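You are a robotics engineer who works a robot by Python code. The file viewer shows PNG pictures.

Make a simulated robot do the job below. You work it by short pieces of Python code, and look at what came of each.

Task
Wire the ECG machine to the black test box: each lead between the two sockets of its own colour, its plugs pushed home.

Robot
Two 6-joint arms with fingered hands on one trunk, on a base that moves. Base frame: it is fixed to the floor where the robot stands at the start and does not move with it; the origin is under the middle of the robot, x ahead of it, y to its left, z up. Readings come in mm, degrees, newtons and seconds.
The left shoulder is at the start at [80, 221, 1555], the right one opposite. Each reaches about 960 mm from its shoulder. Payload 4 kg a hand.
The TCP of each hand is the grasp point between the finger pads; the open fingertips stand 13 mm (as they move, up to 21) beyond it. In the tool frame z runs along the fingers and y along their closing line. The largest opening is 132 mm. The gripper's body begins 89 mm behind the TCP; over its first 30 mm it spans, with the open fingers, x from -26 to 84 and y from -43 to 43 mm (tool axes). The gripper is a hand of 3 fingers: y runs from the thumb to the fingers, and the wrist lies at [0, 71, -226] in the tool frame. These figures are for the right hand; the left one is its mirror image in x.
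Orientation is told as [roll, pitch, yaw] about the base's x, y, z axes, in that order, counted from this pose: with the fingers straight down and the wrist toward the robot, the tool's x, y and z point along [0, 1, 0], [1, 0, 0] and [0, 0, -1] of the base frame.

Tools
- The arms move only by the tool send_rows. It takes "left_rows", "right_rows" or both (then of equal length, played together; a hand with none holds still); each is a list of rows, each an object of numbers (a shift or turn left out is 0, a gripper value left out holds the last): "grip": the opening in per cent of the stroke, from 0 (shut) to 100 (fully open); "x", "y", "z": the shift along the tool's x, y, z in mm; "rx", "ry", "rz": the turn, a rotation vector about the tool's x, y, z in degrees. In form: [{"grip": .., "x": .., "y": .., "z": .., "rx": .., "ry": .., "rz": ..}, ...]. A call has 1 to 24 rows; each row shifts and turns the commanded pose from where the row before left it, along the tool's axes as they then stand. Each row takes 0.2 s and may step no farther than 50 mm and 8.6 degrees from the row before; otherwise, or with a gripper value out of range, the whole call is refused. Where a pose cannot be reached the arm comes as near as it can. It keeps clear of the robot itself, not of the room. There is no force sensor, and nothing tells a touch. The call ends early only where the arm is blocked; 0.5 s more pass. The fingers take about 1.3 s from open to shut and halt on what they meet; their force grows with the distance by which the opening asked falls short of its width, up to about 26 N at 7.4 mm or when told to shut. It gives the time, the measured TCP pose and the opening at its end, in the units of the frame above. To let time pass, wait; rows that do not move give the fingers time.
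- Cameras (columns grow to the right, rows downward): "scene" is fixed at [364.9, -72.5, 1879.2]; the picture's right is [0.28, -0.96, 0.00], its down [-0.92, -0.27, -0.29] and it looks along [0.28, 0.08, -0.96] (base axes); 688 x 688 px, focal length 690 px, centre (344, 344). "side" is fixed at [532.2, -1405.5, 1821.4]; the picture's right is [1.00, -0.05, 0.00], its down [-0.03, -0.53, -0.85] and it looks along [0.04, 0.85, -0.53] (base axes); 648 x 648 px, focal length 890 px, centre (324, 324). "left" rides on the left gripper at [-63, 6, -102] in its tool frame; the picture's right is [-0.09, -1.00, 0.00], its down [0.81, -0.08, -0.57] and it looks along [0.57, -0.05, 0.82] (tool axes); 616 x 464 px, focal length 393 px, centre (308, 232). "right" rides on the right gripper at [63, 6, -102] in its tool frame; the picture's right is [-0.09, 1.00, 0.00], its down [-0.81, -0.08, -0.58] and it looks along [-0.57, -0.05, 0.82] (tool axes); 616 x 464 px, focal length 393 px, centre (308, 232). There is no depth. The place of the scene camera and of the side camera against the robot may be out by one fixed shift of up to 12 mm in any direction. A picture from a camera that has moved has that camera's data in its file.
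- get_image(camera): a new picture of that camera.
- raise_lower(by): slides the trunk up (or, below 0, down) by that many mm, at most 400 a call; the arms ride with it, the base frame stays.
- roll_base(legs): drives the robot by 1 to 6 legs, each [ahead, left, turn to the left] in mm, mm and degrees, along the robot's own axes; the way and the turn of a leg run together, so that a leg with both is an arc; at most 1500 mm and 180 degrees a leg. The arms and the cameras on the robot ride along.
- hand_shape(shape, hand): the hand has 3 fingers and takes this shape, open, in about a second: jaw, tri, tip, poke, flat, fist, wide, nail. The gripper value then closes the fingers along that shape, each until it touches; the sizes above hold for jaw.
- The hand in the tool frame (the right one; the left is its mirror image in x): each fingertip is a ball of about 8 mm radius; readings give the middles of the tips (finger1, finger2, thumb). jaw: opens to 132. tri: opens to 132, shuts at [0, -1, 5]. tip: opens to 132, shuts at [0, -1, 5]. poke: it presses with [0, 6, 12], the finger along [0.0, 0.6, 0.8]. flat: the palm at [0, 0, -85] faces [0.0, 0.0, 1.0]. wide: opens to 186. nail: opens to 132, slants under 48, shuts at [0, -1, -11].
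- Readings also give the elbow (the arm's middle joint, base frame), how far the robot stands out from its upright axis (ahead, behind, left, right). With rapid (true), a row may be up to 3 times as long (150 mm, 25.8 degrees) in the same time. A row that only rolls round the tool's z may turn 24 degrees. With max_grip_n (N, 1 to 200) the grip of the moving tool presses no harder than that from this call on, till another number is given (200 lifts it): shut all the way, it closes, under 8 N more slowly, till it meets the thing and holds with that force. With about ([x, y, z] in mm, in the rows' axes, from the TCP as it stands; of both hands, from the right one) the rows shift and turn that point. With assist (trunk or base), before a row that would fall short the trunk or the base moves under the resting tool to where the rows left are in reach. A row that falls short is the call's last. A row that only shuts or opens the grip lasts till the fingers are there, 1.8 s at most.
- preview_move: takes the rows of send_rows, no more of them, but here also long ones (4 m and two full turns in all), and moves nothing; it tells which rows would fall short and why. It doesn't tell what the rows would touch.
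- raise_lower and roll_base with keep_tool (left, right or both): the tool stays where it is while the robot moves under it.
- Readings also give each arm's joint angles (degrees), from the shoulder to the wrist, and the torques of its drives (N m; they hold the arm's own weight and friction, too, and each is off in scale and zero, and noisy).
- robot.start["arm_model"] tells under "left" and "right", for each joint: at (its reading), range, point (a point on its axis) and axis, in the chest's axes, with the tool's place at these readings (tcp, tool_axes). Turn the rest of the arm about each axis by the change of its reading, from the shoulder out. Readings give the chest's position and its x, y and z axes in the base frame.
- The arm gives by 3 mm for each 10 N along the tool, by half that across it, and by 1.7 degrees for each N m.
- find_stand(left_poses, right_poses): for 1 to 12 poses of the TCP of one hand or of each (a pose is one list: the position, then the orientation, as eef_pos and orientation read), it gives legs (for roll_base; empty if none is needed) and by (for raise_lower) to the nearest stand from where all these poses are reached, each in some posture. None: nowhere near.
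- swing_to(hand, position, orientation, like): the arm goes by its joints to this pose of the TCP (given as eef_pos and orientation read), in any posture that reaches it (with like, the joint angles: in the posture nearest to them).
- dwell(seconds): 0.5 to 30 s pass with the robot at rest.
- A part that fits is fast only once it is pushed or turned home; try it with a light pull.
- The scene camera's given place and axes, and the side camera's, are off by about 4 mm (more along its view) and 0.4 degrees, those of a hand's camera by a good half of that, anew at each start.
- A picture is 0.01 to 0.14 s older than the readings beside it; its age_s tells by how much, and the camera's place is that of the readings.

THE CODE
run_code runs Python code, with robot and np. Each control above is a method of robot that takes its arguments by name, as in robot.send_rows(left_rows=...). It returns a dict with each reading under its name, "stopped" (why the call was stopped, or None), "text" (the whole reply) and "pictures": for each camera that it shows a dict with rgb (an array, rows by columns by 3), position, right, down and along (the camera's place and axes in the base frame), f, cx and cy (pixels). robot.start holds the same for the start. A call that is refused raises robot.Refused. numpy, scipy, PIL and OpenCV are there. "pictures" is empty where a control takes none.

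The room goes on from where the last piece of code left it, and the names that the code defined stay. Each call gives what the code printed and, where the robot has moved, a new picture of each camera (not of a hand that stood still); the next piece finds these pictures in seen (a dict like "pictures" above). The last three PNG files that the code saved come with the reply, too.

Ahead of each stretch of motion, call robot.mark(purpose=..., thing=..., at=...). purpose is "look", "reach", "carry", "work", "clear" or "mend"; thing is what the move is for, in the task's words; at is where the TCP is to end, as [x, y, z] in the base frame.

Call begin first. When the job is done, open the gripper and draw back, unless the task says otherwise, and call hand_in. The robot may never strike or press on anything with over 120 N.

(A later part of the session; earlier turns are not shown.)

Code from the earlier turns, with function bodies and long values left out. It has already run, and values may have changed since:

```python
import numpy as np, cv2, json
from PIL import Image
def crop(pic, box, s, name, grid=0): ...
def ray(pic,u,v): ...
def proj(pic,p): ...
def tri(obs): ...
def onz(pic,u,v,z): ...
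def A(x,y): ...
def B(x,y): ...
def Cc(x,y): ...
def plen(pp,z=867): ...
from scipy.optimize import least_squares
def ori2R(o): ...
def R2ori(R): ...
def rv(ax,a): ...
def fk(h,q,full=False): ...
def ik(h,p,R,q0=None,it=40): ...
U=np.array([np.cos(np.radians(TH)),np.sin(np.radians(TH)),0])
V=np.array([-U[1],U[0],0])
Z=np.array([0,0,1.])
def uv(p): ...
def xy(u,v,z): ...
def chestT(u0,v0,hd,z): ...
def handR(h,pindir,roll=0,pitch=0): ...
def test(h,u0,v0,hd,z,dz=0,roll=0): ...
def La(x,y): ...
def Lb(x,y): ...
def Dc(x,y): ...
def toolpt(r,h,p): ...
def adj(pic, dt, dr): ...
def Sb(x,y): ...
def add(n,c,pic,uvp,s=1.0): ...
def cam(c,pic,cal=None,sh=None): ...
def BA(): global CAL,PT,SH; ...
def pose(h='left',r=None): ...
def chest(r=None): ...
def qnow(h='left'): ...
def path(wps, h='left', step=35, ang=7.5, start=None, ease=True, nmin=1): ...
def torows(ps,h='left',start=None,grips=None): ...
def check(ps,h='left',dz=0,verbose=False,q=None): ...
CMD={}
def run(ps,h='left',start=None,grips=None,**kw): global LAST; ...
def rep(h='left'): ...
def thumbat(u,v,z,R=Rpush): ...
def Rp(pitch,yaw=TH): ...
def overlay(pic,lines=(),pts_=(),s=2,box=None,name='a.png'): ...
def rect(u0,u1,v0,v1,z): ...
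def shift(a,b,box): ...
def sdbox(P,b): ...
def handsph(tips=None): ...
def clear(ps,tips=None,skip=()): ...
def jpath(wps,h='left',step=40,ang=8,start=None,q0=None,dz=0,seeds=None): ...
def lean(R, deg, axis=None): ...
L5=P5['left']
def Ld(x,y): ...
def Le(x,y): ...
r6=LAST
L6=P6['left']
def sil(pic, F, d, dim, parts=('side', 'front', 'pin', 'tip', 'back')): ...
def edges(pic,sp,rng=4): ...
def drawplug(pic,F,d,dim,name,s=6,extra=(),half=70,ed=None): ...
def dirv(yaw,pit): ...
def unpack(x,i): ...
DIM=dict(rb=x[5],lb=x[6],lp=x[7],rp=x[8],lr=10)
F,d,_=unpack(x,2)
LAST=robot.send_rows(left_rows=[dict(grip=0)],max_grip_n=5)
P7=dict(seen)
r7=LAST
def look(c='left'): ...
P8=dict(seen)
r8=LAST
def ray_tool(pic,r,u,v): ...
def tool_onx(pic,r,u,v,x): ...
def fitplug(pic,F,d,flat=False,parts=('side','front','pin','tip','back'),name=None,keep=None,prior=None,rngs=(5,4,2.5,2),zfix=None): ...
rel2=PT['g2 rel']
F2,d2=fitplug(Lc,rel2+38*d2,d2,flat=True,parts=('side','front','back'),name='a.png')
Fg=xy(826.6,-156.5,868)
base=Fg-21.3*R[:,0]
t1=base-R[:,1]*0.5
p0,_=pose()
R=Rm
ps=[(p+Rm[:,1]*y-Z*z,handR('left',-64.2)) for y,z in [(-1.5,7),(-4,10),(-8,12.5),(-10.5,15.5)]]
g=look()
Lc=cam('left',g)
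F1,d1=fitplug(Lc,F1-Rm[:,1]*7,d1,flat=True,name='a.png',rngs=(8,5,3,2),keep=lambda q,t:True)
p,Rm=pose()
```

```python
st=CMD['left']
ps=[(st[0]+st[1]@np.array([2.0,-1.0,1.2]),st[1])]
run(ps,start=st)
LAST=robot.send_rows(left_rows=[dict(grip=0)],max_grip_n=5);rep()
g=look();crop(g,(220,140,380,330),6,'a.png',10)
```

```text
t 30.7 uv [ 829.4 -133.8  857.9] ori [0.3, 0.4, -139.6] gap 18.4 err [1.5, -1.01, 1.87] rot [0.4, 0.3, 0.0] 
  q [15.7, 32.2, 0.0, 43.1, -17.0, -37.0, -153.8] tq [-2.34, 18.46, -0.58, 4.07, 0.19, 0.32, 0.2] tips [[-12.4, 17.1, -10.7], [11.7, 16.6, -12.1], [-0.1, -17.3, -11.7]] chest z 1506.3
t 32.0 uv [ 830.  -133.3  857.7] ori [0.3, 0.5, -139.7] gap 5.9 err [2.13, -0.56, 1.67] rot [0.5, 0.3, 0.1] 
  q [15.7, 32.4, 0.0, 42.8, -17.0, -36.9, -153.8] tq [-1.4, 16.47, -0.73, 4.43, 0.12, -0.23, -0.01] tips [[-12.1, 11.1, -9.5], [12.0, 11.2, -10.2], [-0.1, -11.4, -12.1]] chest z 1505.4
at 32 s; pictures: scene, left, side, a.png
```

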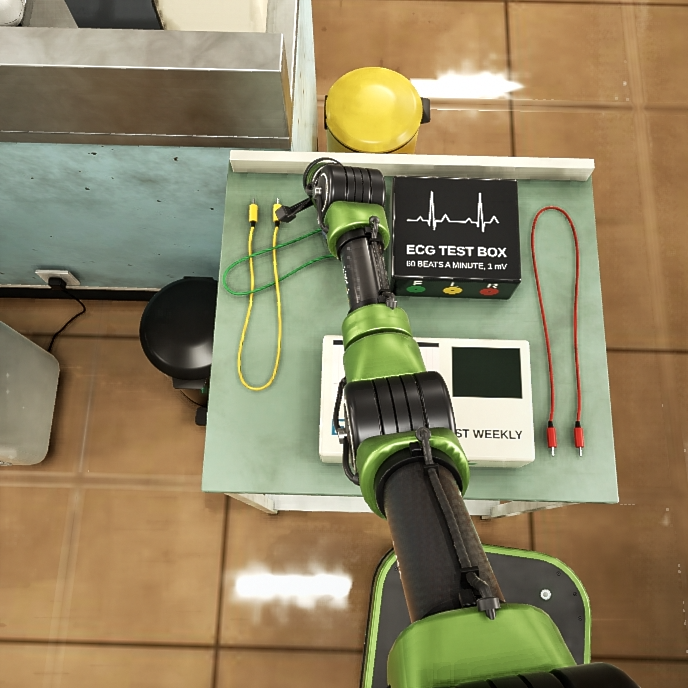

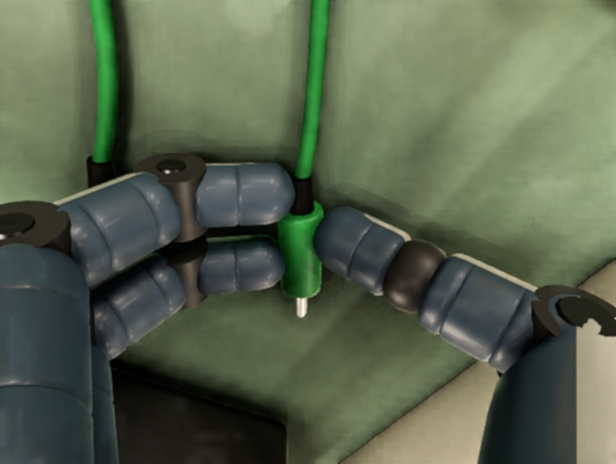

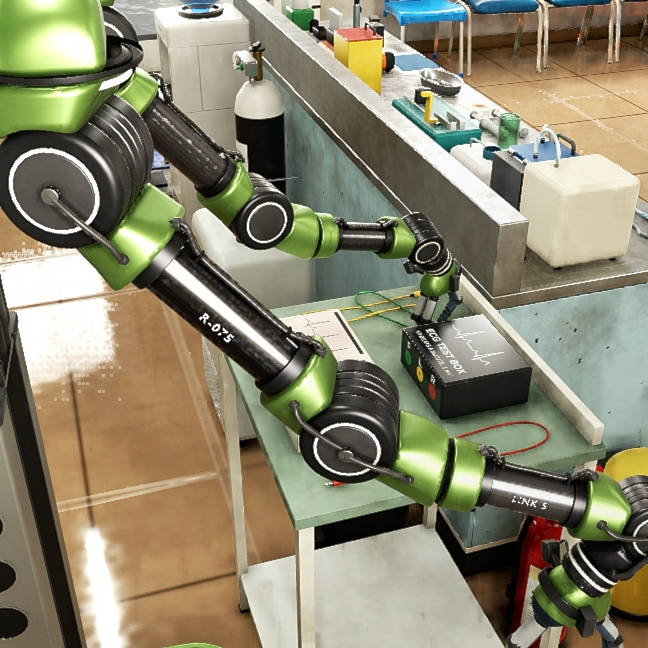

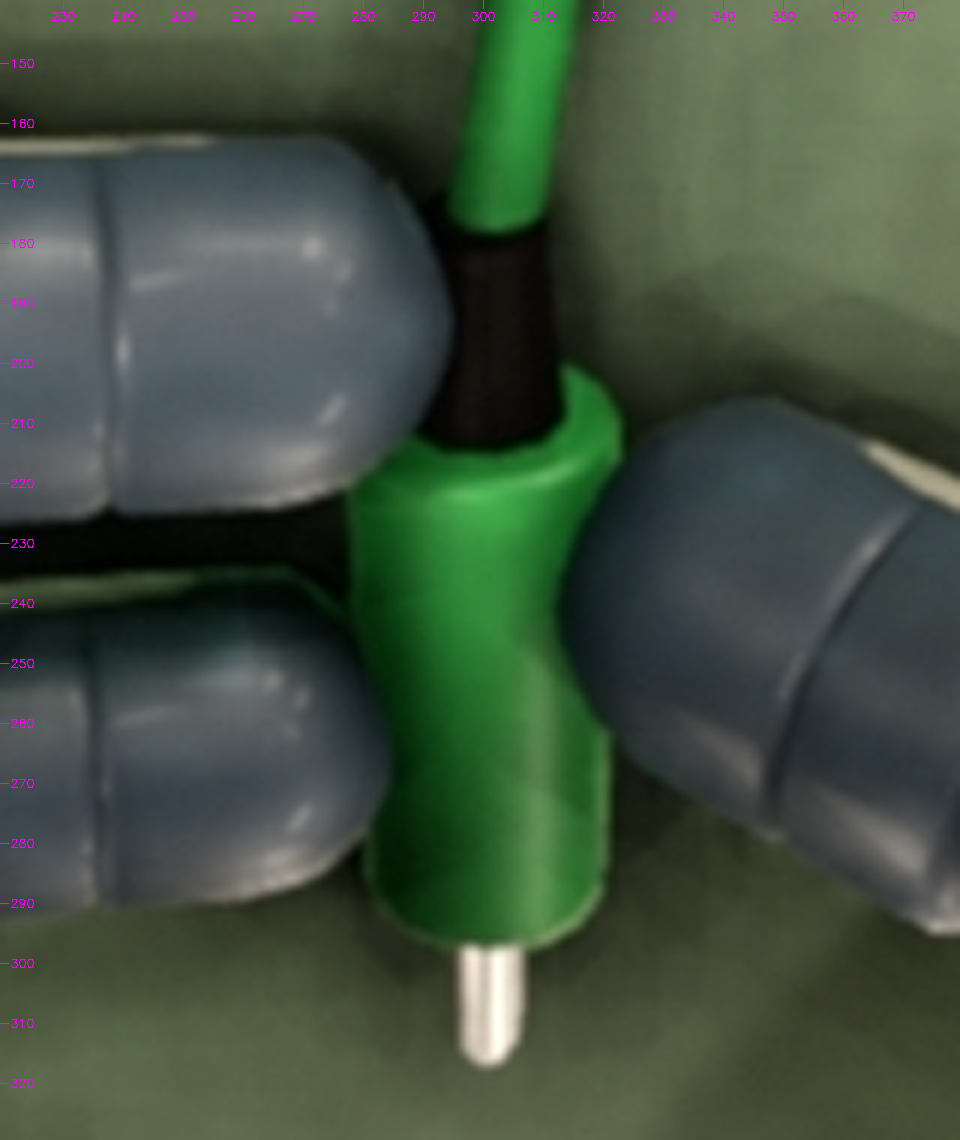

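```python
def held(name='a.png',F0=(22,-1,-9),d0=(1,-0.08,0),g=None,rngs=(6,4,2.5,2),prior=(6,6,6,12,8)):
    g=look() if g is None else g
    Lc=cam('left',g);p,R=pose();tips=[(proj(Lc,p+R@np.array(t)),8*393/np.linalg.norm(p+R@np.array(t)-Lc['position'])) for t in LAST['left_fingertips']]
    def keep(q,tag): return tag in('pin','tip') or all(np.linalg.norm(q-c)>r+4 for c,r in tips)
    d0=np.array(d0,float);d0/=np.linalg.norm(d0)
    F,d=fitplug(Lc,p+R@np.array(F0),R@d0,name=name,keep=keep,rngs=rngs,prior=prior)
    Ft,dt=R.T@(F-p),R.T@d
    print('held: front',Ft,'yaw %.1f pitch(down) %.1f'%(np.degrees(np.arctan2(dt[1],dt[0])),np.degrees(np.arcsin(dt[2]))),'tip px',proj(Lc,F+DIM['lp']*d))
    return Ft,dt
Ft,dt=held('a.png')
st=CMD['left']
ps=[(st[0]+Z*k,st[1]) for k in (6,14,22,30,40)]
robot.mark(purpose='carry',thing='green lead',at=list(ps[-1][0]))
run(ps,start=st)
Ft,dt=held('b.png',Ft,dt)
```

```text
code24:12: RuntimeWarning: invalid value encountered in sqrt
  X=F+s*d;e1,e2,L=frame(X);c=r/L;sn=np.sqrt(1-c*c)
plug [ 839.8 -150.   867.5  -58.7    0.5] rms 1.68
held: front [19.4 -1.7 -9.7] yaw -5.6 pitch(down) -0.1 tip px [301.3 315.1]
t 33.7 uv [ 827.3 -133.6  896.3] ori [0.0, 0.3, -139.7] gap 5.4 err [-0.51, -0.8, 0.27] rot [0.3, 0.0, 0.1] 
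  q [15.7, 28.9, 0.0, 55.4, -14.1, -45.8, -157.6] tq [-1.12, 20.03, -0.63, 5.8, -0.05, 0.16, -0.03] tips [[-12.1, 11.1, -9.5], [12.0, 11.2, -10.2], [-0.1, -11.4, -12.1]] chest z 1505.4
plug [ 837.  -152.2  905.5  -59.7    1. ] rms 1.85
held: front [21.  -0.7 -9.2] yaw -4.6 pitch(down) -0.9 tip px [300.3 313. ]
at 34 s; pictures: scene, left, side, a.png, b.png
```

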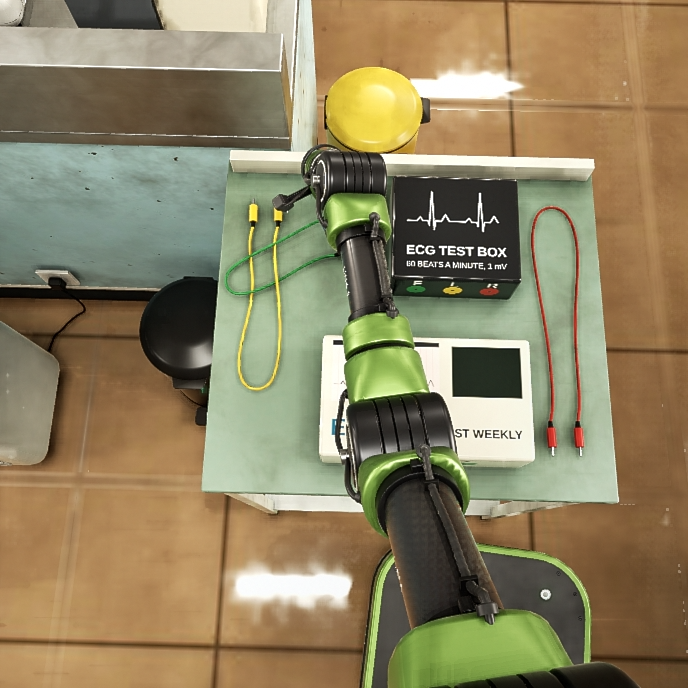

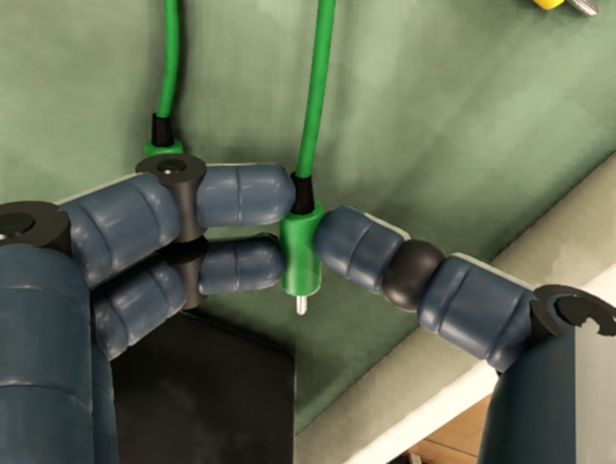

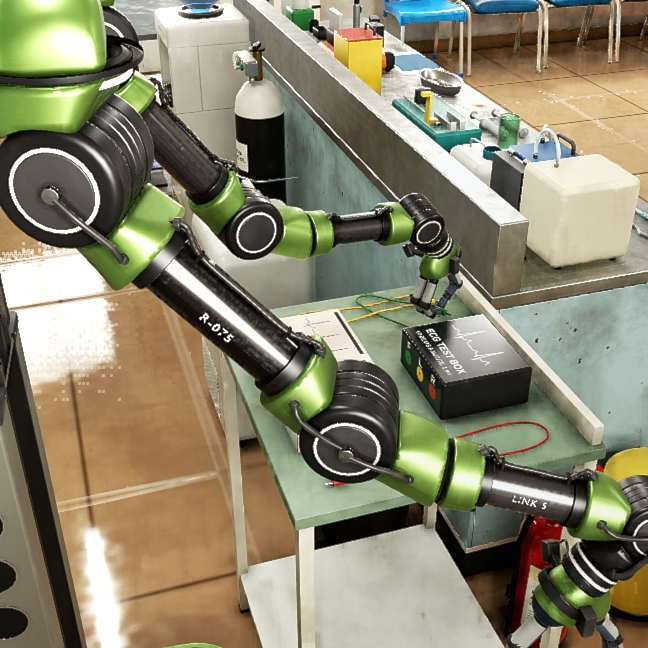

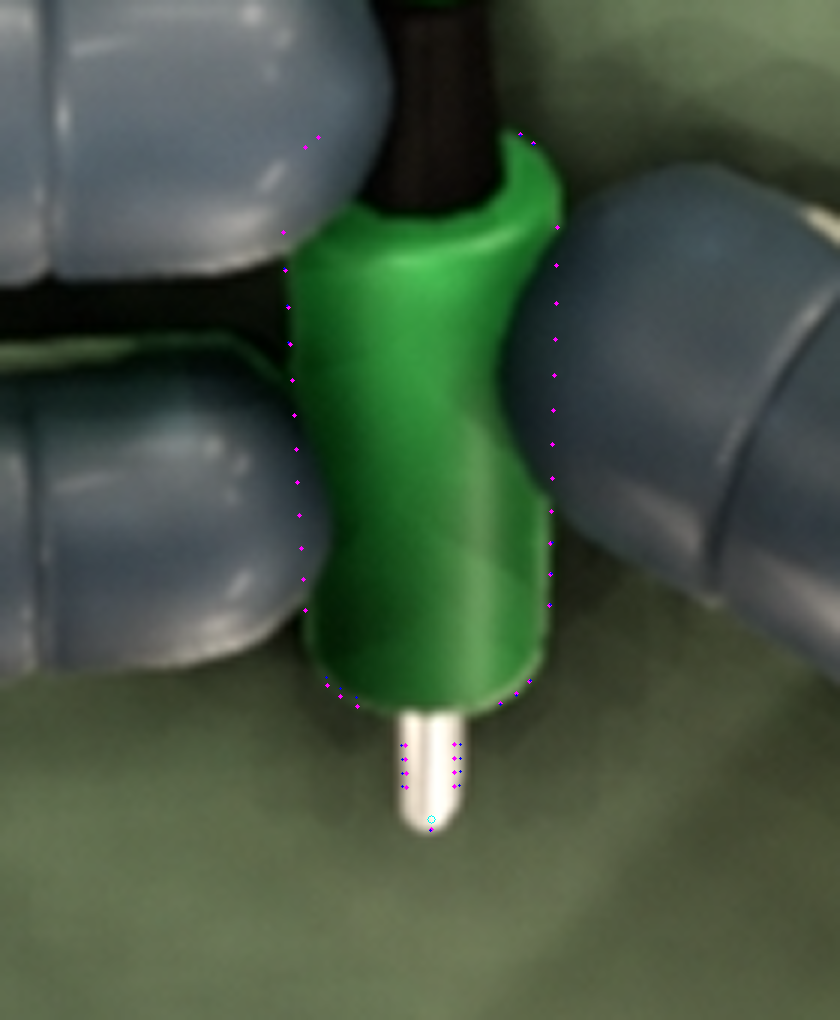

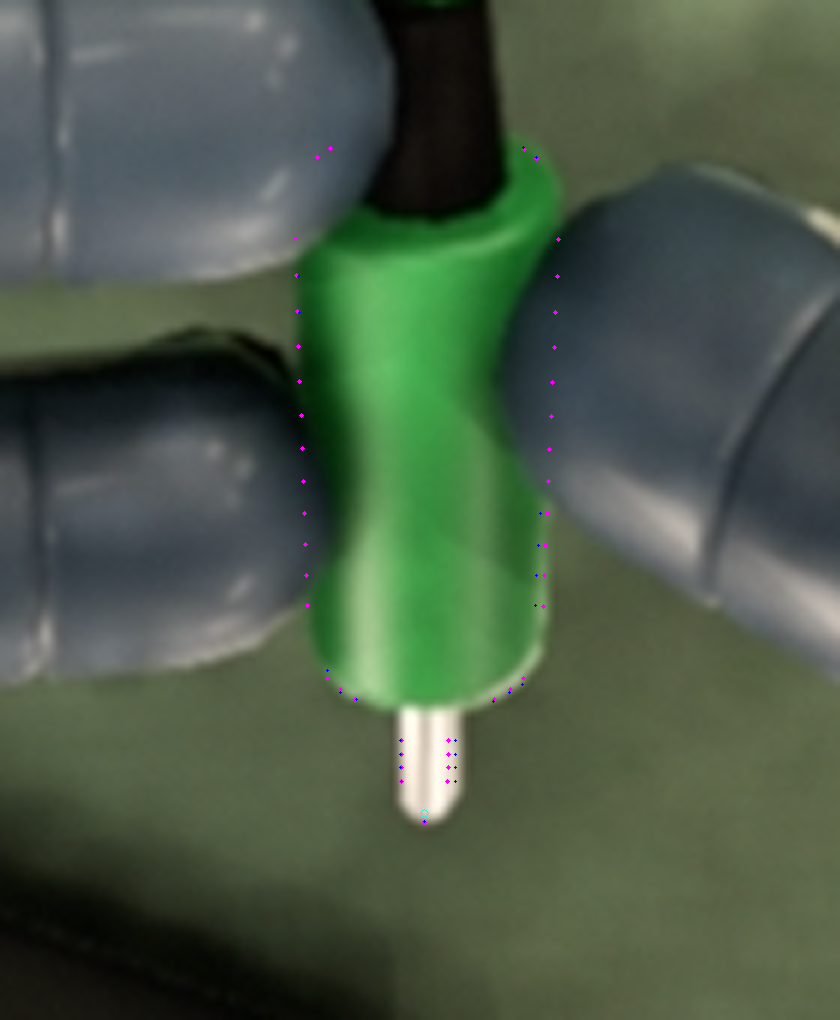

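```python
gA=look()
LAST=robot.send_rows(left_rows=[dict(grip=0)],max_grip_n=15);rep()
gB=look()
a=gA['rgb'][150:330,230:370];b=gB['rgb'][150:330,230:370]
Image.fromarray(cv2.resize(np.hstack([a,b]),None,fx=5,fy=5,interpolation=cv2.INTER_CUBIC)).save('a.png')
```

```text
t 34.2 uv [ 827.7 -133.9  896.4] ori [0.0, 0.2, -139.7] gap 5.6 err [-0.17, -1.09, 0.37] rot [0.2, 0.0, 0.1] 
  q [15.7, 29.0, 0.0, 55.3, -14.1, -45.8, -157.6] tq [-1.25, 19.94, -0.67, 6.08, -0.07, 0.33, 0.03] tips [[-12.2, 10.3, -10.5], [12.5, 10.8, -10.8], [-0.9, -10.9, -13.2]] chest z 1505.4
at 34 s; pictures: scene, side, a.png
```

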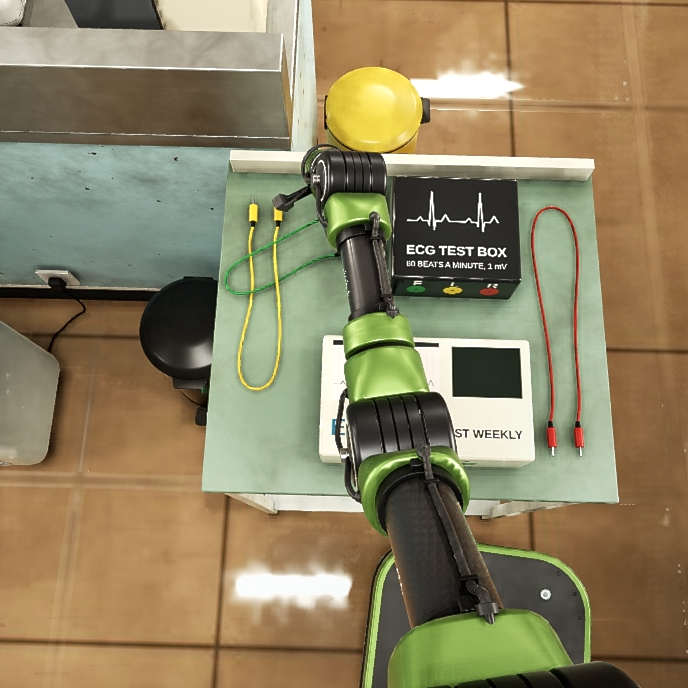

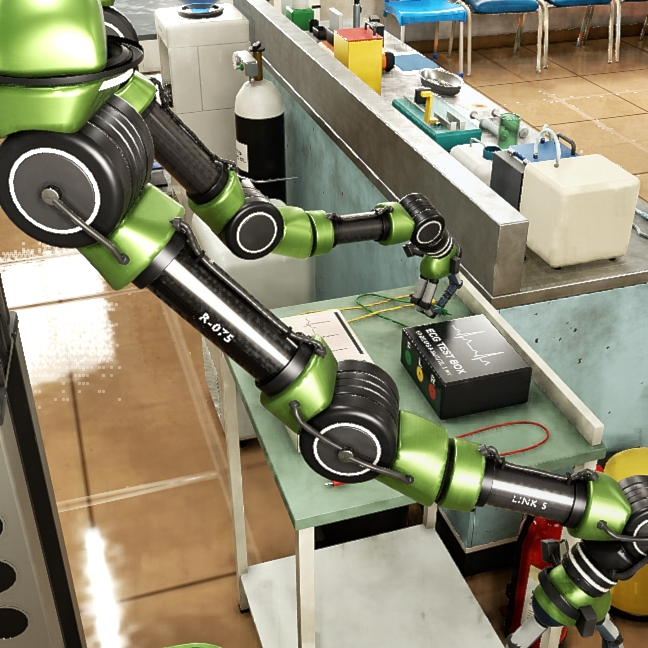

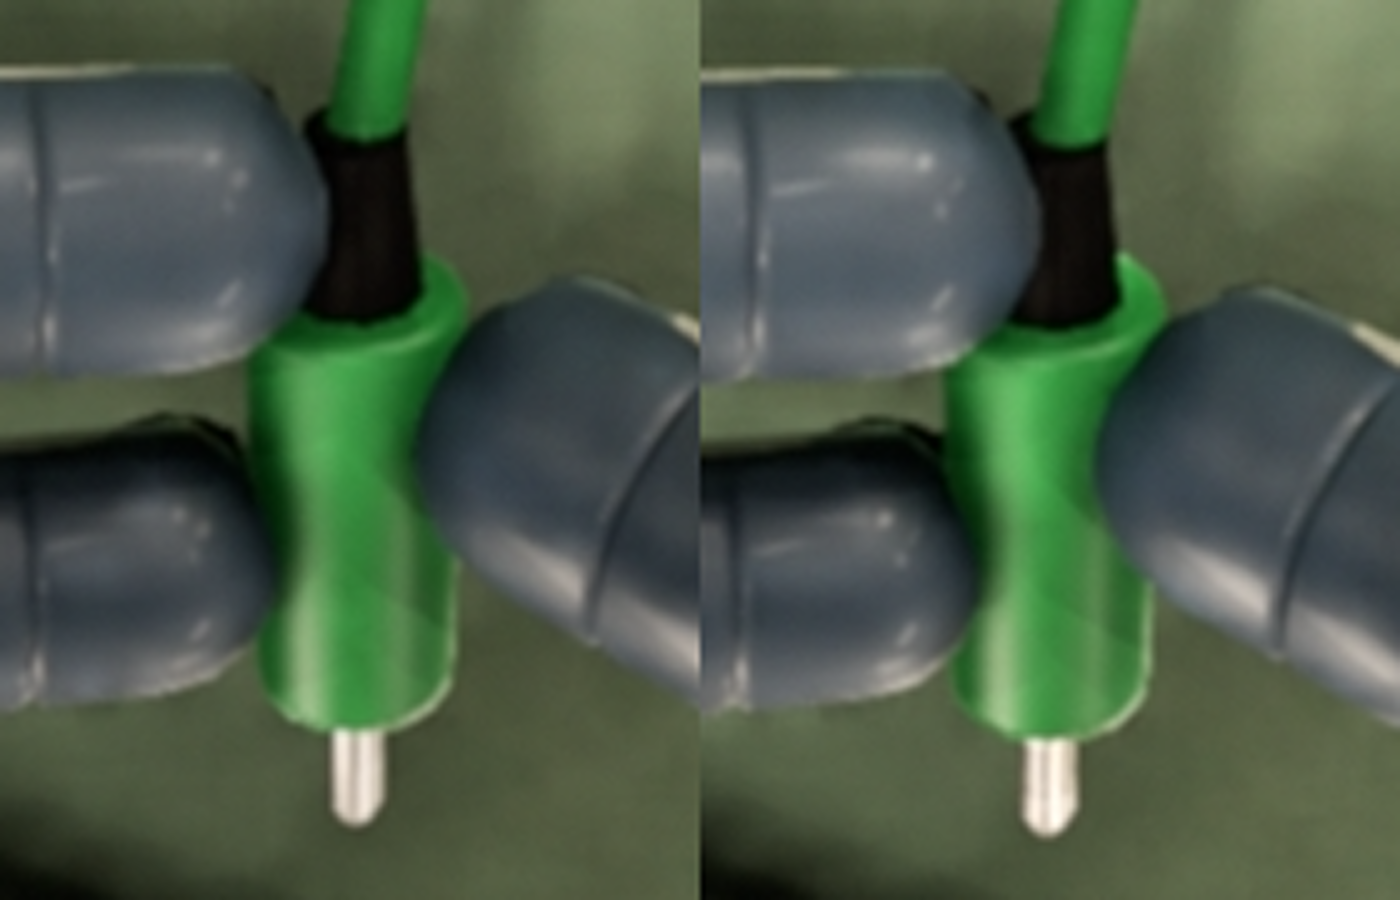

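```python
wps=[(xy(805,-95,1010),handR('left',-52,0,10)),(xy(765,-25,1130),handR('left',-22,0,28)),(xy(755,5,1225),handR('left',-5,0,42))]
ps=jpath(wps,step=28,ang=6)
w=check(ps);clear(ps)
pv=robot.preview_move(left_rows=torows(ps[:24]));print(pv['text'])
if 'would fall short' not in pv['text']:
    robot.mark(purpose='carry',thing='green lead',at=list(ps[-1][0]))
    run(ps)
    crop(look('scene'),(190,140,420,410),4,'a.png',20)
    crop(look('side'),(280,80,520,380),4,'b.png',20)
```

```text
check: rows 16 margin 14.8 max joint step 6.4 err 0.0 end q [  34.2   21.3  115.3  -15.   -82.9 -113.1]
clear {'ecg': (147.7, 0, [-12.0, 45.0, -49.0]), 'box': (61.1, 0, [12.0, 45.0, -49.0]), 'rail': (66.0, 0, [-1.0, -46.0, -51.0]), 'table': (50.4, 0, [-12.0, 10.0, -10.0])}
every row is in reach
left fingertips at the last pose, as now bent (base frame): [[714.0, 184.0, 1224.0], [732.0, 186.0, 1241.0], [718.0, 206.0, 1234.0]]
t 38.0 uv [ 752.8    7.7 1223.3] ori [42.1, -0.2, -80.4] gap 5.3 err [-2.15, 2.68, -1.7] rot [-0.15, 0.1, -0.13] 
  q [34.9, 20.9, 0.0, 116.1, -14.1, -83.2, -113.3] tq [-1.17, 16.5, -0.69, 5.29, -0.04, 0.52, 0.18] tips [[-12.2, 10.3, -10.5], [12.5, 10.8, -10.8], [-0.9, -10.9, -13.2]] chest z 1506.5
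at 39 s; pictures: scene, left, side, a.png, b.png
```

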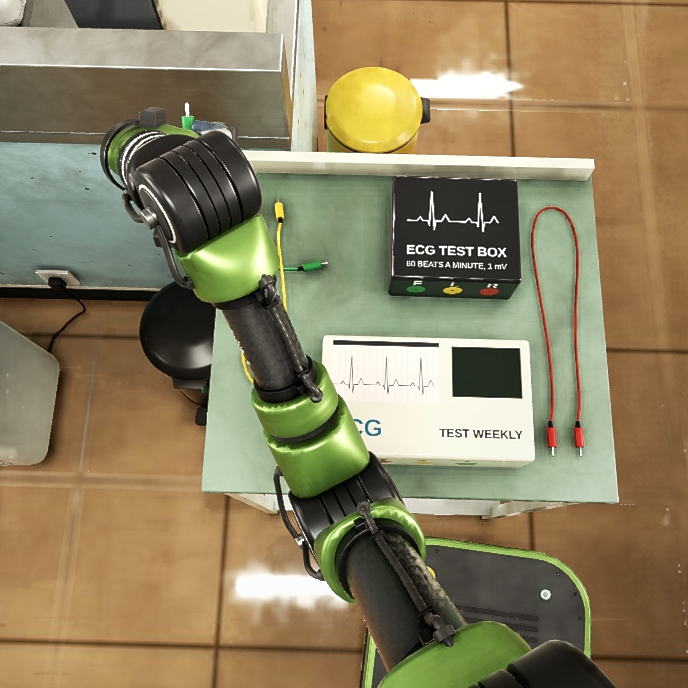

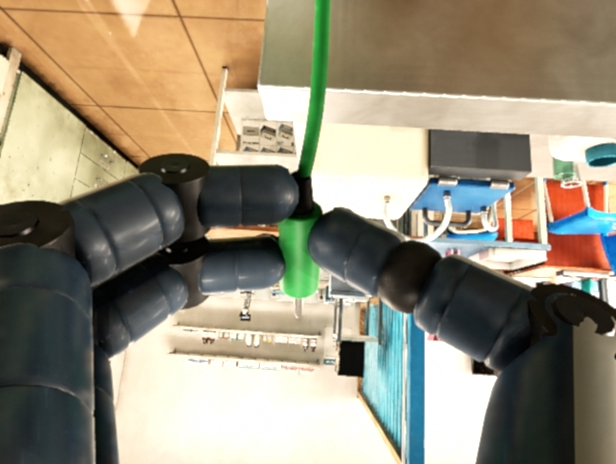

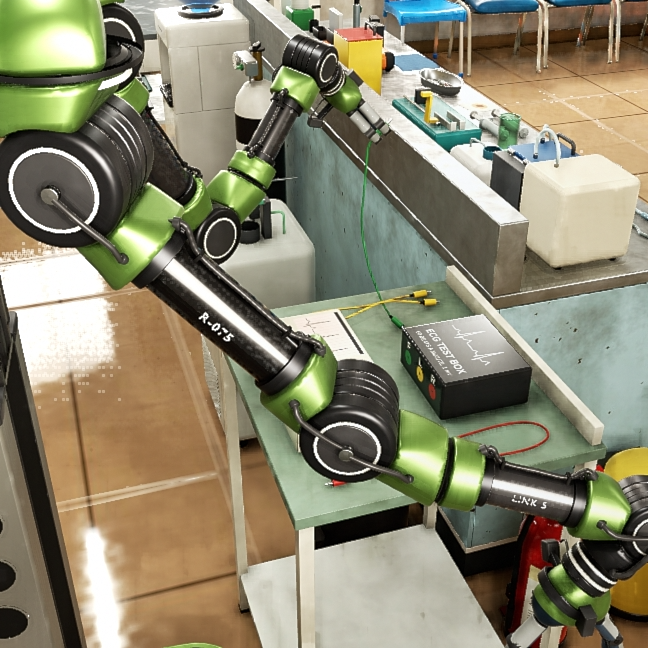

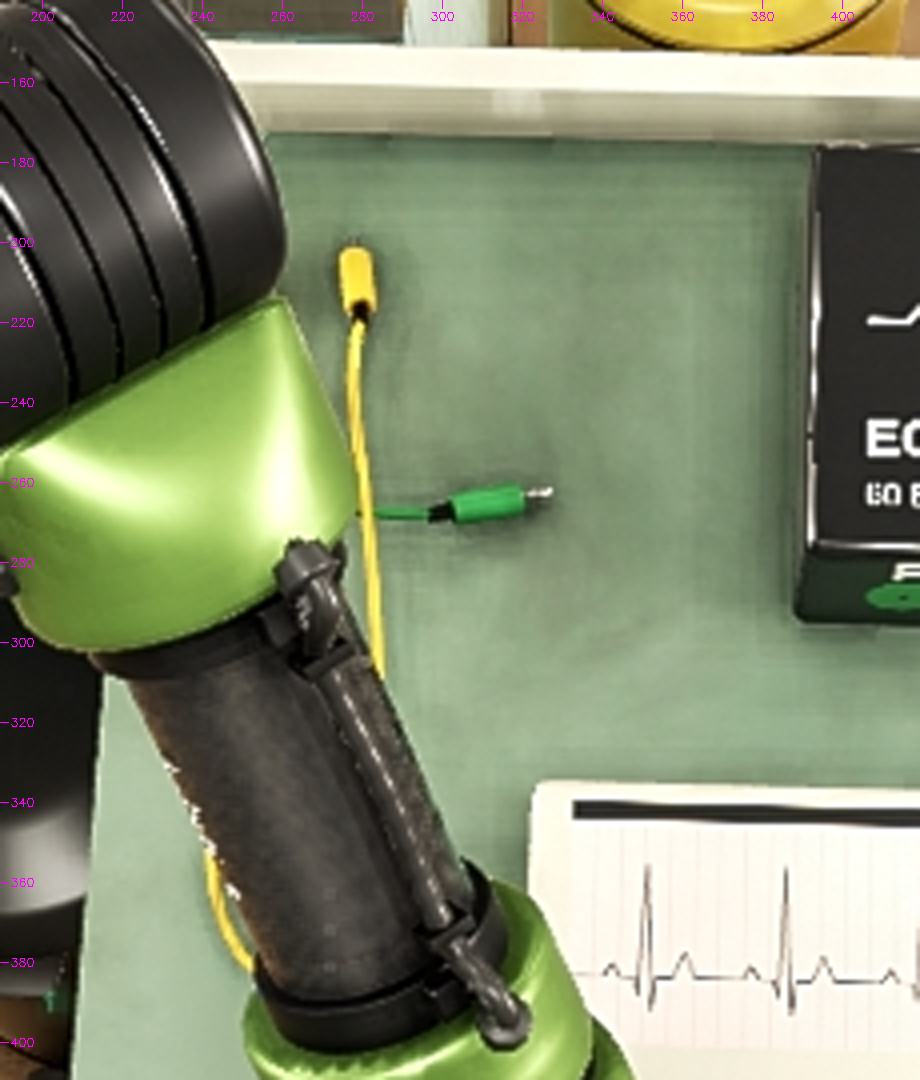

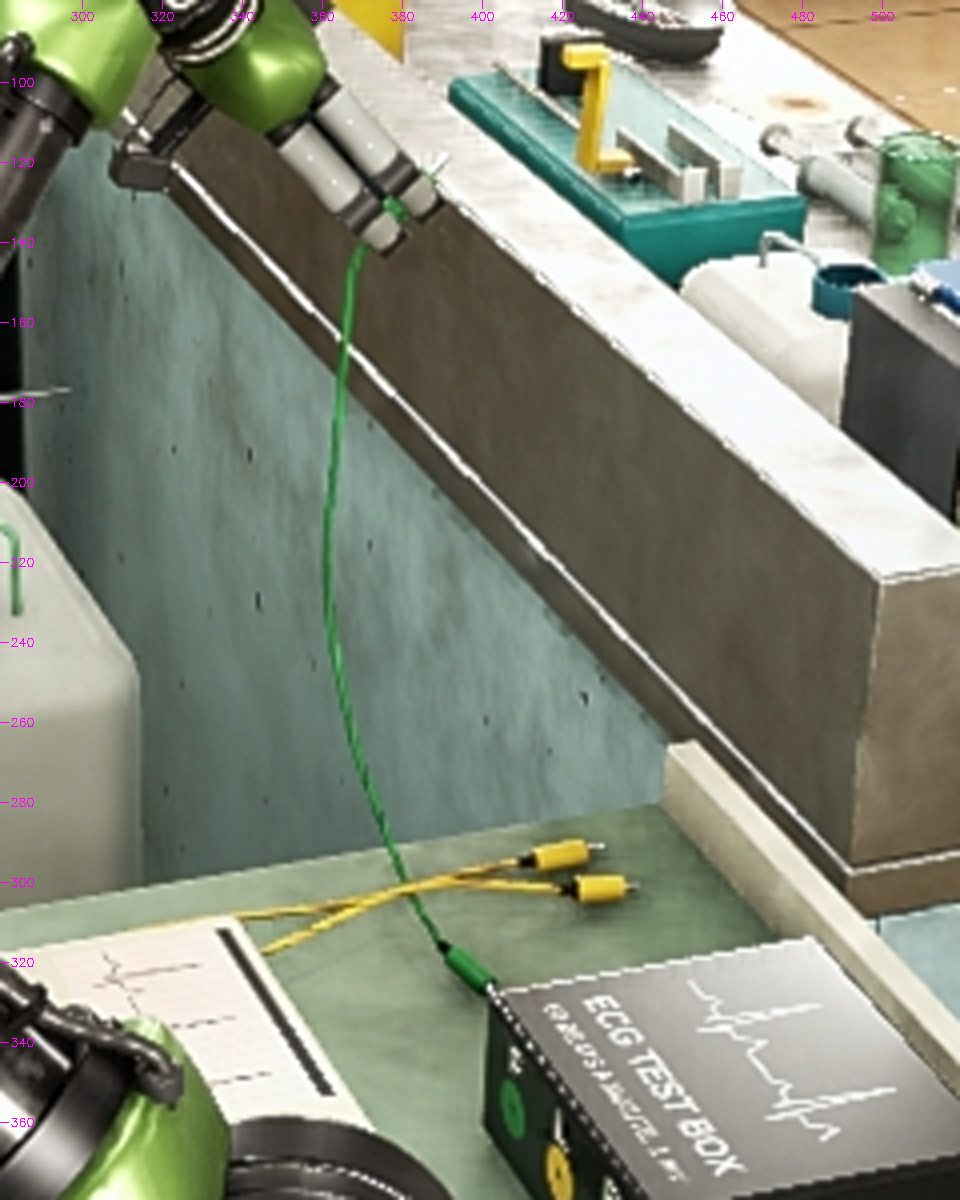

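```python
wps=[(xy(760,35,1280),handR('left',0,0,48)),(xy(765,45,1335),handR('left',0,0,52))]
ps=jpath(wps,step=16,ang=6)
w=check(ps)
pv=robot.preview_move(left_rows=torows(ps[:24]));print(pv['text'])
if 'would fall short' not in pv['text']:
    robot.mark(purpose='carry',thing='green lead',at=list(ps[-1][0]))
    run(ps)
    crop(look('scene'),(190,140,420,410),4,'a.png',20)
    crop(look('side'),(320,220,480,340),7,'b.png',20)
```

```text
check: rows 9 margin 27.9 max joint step 1.4 err 0.0 end q [  37.8   30.7  117.3  -13.2  -87.1 -108.8]
every row is in reach
left fingertips at the last pose, as now bent (base frame): [[718.0, 221.0, 1334.0], [732.0, 224.0, 1353.0], [718.0, 243.0, 1344.0]]
t 40.8 uv [ 766.3   44.  1334.2] ori [51.9, 0.1, -75.3] gap 5.2 err [1.32, -1.05, -0.8] rot [0.14, -0.1, 0.02] 
  q [37.8, 30.7, 0.0, 118.0, -13.2, -87.5, -108.9] tq [-1.07, 18.31, -0.65, 4.16, -0.03, 0.58, 0.21] tips [[-12.2, 10.3, -10.5], [12.5, 10.8, -10.8], [0.6, -9.4, -13.1]] chest z 1506.5
at 42 s; pictures: scene, left, side, a.png, b.png
```

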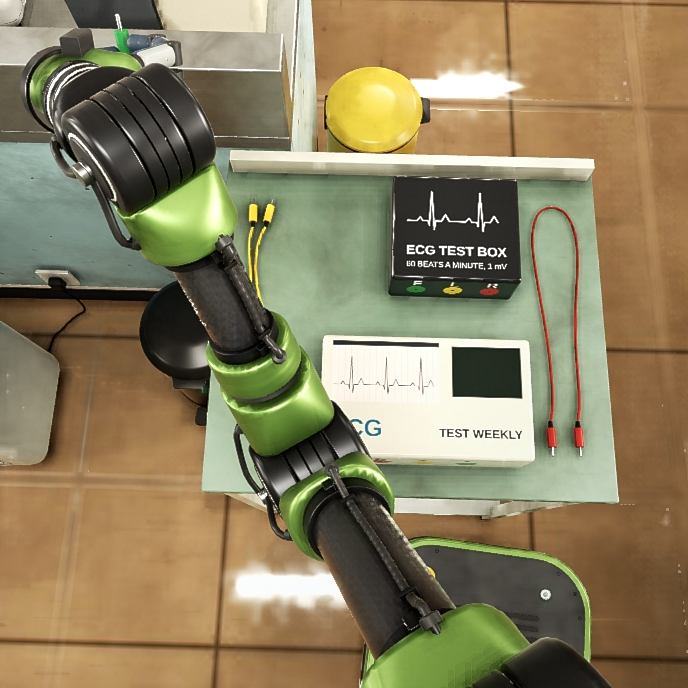

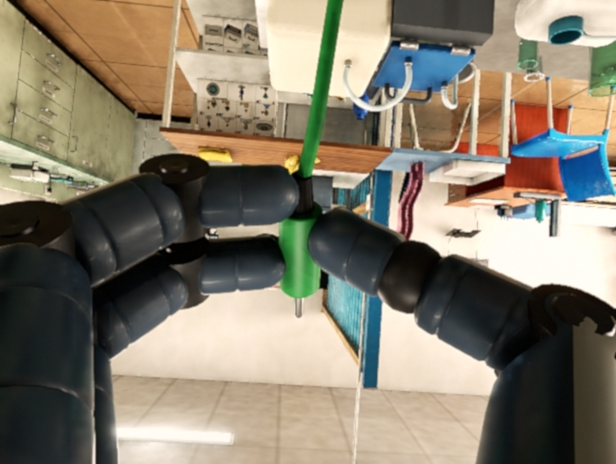

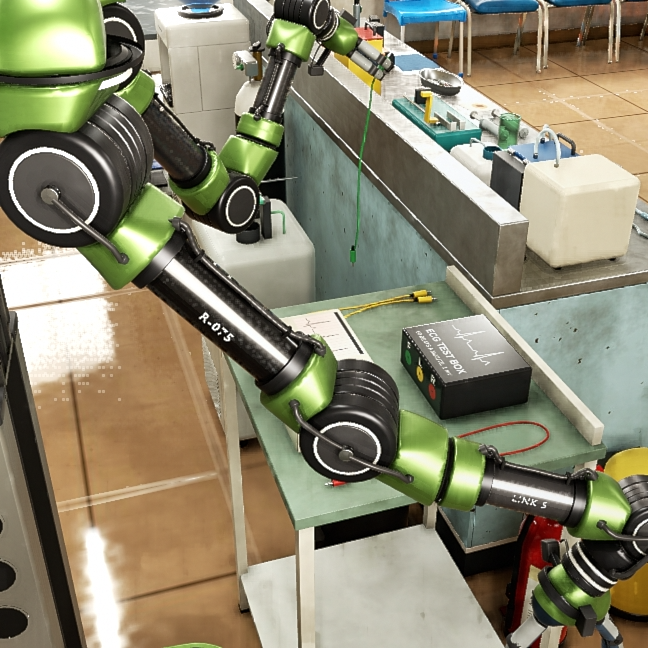

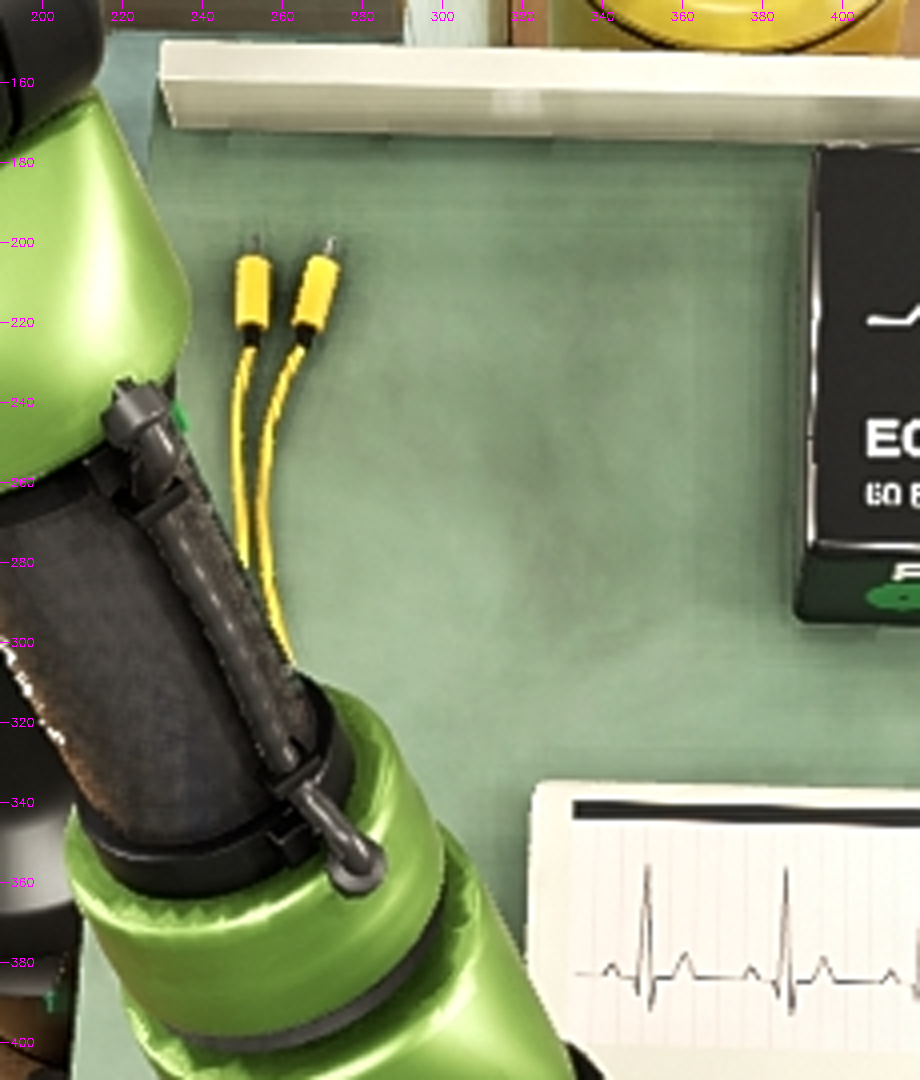

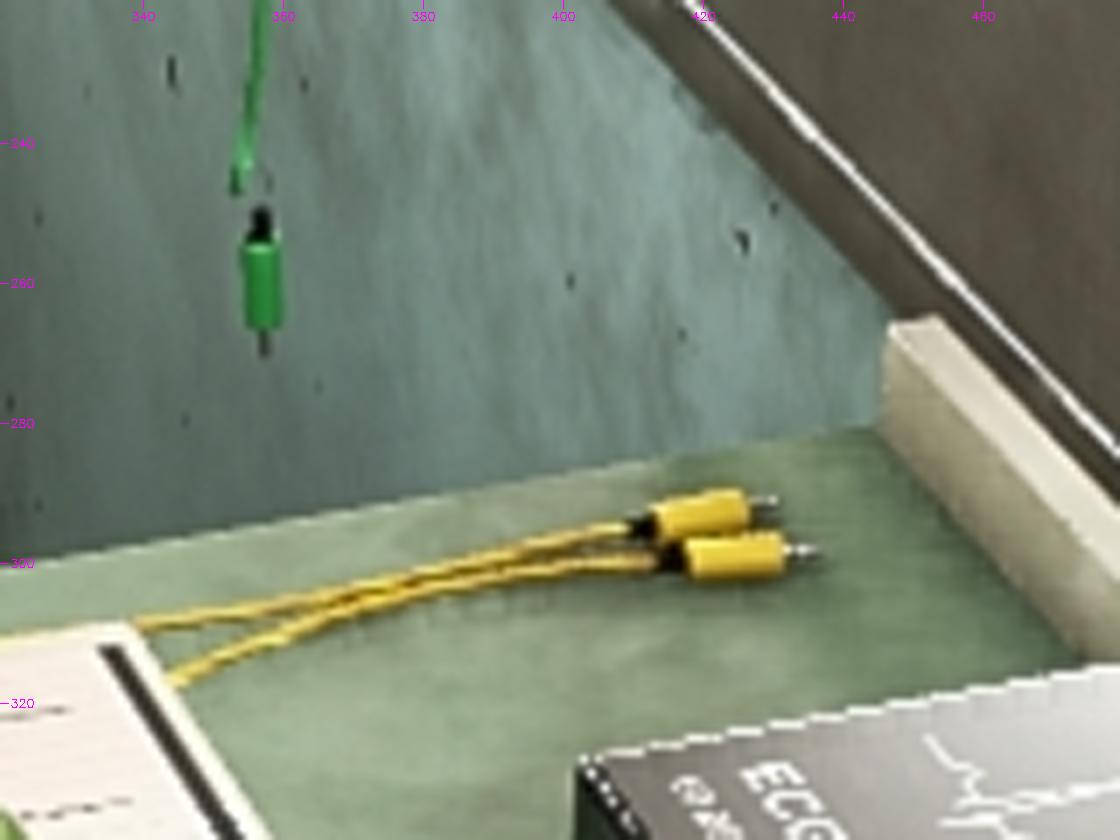

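```python
wps=[(xy(848,-112,1322),handR('left',2,0,52)),(xy(846,-118,1285),handR('left',3,0,50)),(xy(795,-118,1215),handR('left',4,0,40)),(xy(735,-140,1125),handR('left',4,0,26)),(xy(685,-215,1040),handR('left',4,0,10)),(xy(662,-267,975),handR('left',4,0,0))]
ps=jpath(wps,step=26,ang=6)
w=check(ps);clear(ps)
pv=robot.preview_move(left_rows=torows(ps[:24]));print(pv['text'])
if 'would fall short' not in pv['text'] and w[0]>3:
    robot.mark(purpose='carry',thing='green lead',at=list(ps[-1][0]))
    run(ps)
    crop(look('scene'),(230,160,530,400),4,'a.png',20)
```

```text
check: rows 26 margin 4.5 max joint step 3.8 err 0.0 end q [  -4.3   12.5   92.5  -41.7 -110.5  -89.1]
clear {'ecg': (39.3, 25, [-12.0, 10.0, -10.0]), 'box': (47.5, 25, [12.0, 11.0, -11.0]), 'rail': (250.7, 25, [12.0, 11.0, -11.0]), 'table': (116.5, 25, [-12.0, 10.0, -10.0])}
every row is in reach
left fingertips at the last pose, as now bent (base frame): [[703.0, -82.0, 1016.0], [726.0, -76.0, 1018.0], [708.0, -59.0, 1019.0]]
t 52.1 uv [ 661.9 -268.8  974.2] ori [0.3, 0.0, -71.8] gap 5.0 err [-0.09, -1.83, -0.8] rot [-0.0, 0.3, 0.4] 
  q [-4.4, 11.9, 0.0, 93.7, -41.9, -110.7, -89.4] tq [-0.84, 14.14, -0.52, 5.3, -0.32, -0.33, -0.01] tips [[-12.4, 9.8, -11.4], [12.5, 10.8, -10.8], [0.6, -9.4, -13.1]] chest z 1505.1
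at 52 s; pictures: scene, left, side, a.png
```

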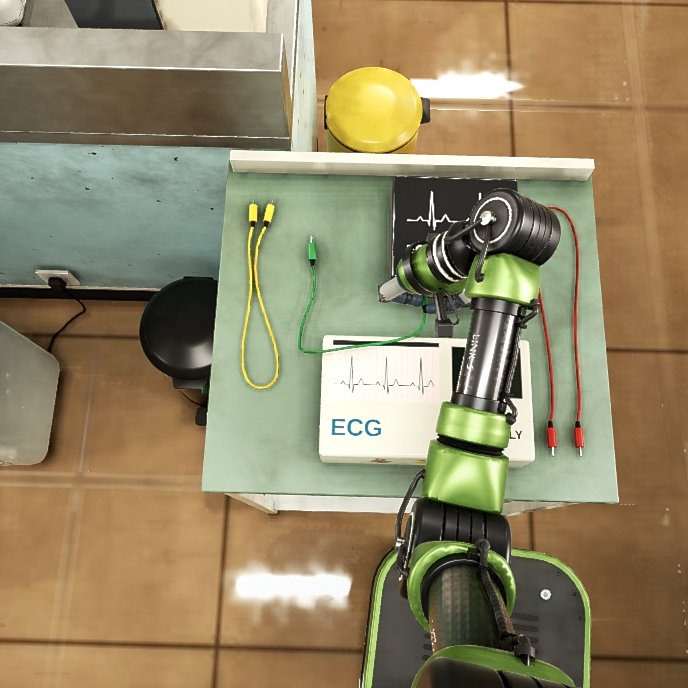

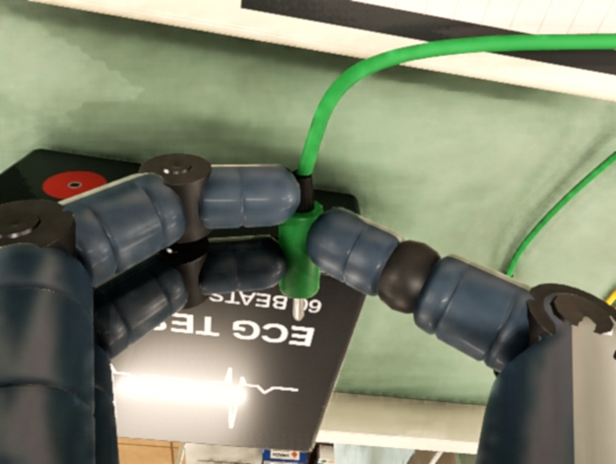

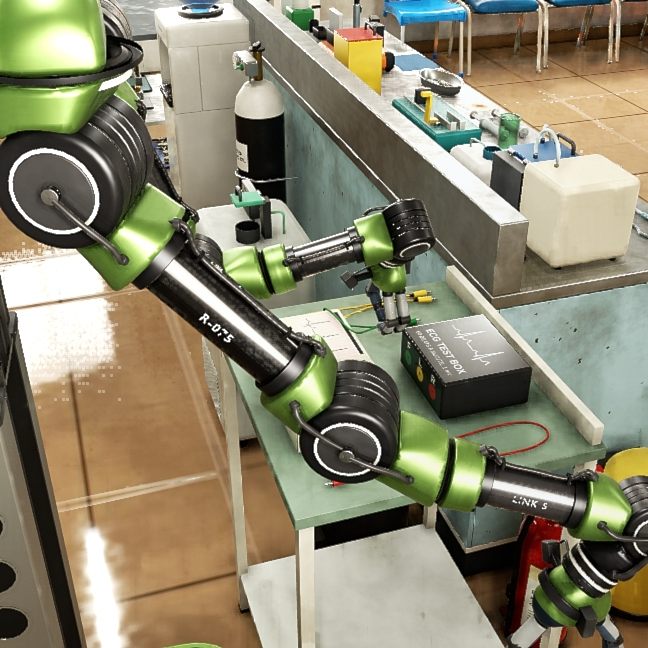

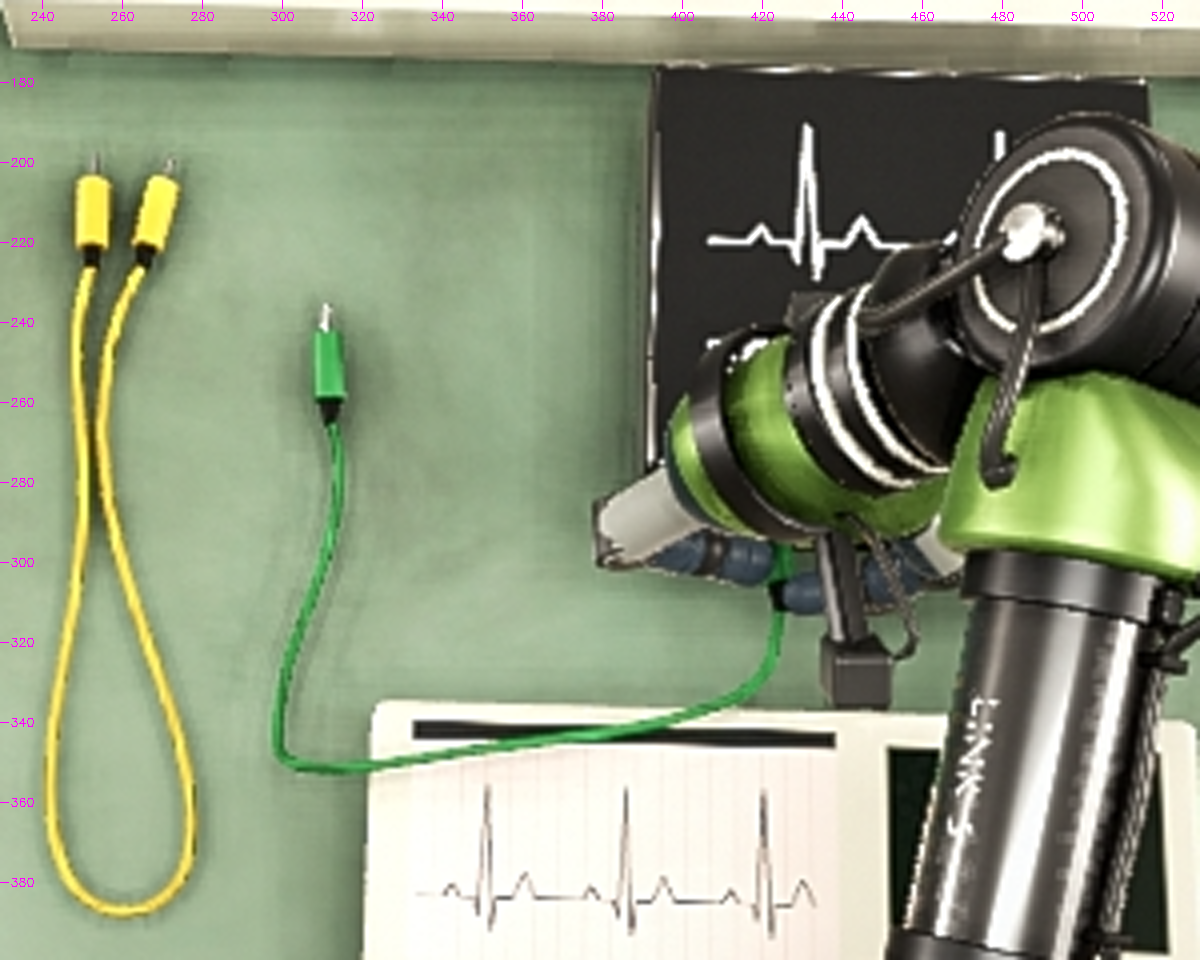

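```python
P9=dict(seen);r9=LAST
crop(P9['left'],(30,160,120,210),12,'b.png',10)
ps=path([(xy(662,-268,925),handR('left',4)),(xy(662,-268,893),handR('left',4))],step=22)
check(ps);clear(ps)
robot.mark(purpose='carry',thing='green lead',at=list(ps[-1][0]))
run(ps)
g=look();crop(g,(230,200,370,400),6,'a.png',10)
```

```text
check: rows 5 margin 6.0 max joint step 3.5 err 0.0 end q [  -4.2   12.2   79.4  -39.3 -100.3  -80.1]
clear {'ecg': (18.7, 4, [-12.0, 45.0, -50.0]), 'box': (19.4, 4, [12.0, 45.0, -49.0]), 'rail': (223.1, 4, [48.0, 0.0, -120.0]), 'table': (34.8, 4, [12.0, 11.0, -11.0])}
t 53.8 uv [ 662.7 -267.1  895.1] ori [0.0, 0.1, -71.2] gap 4.7 err [0.68, 0.94, 2.1] rot [0.1, -0.0, -0.2] 
  q [-4.2, 11.7, 0.0, 80.7, -39.5, -100.9, -80.4] tq [-0.67, 13.33, -0.45, 5.44, -0.4, -0.32, 0.0] tips [[-12.4, 9.8, -11.4], [12.4, 10.7, -9.8], [0.0, -9.6, -13.3]] chest z 1505.1
at 54 s; pictures: scene, left, side, b.png, a.png
```

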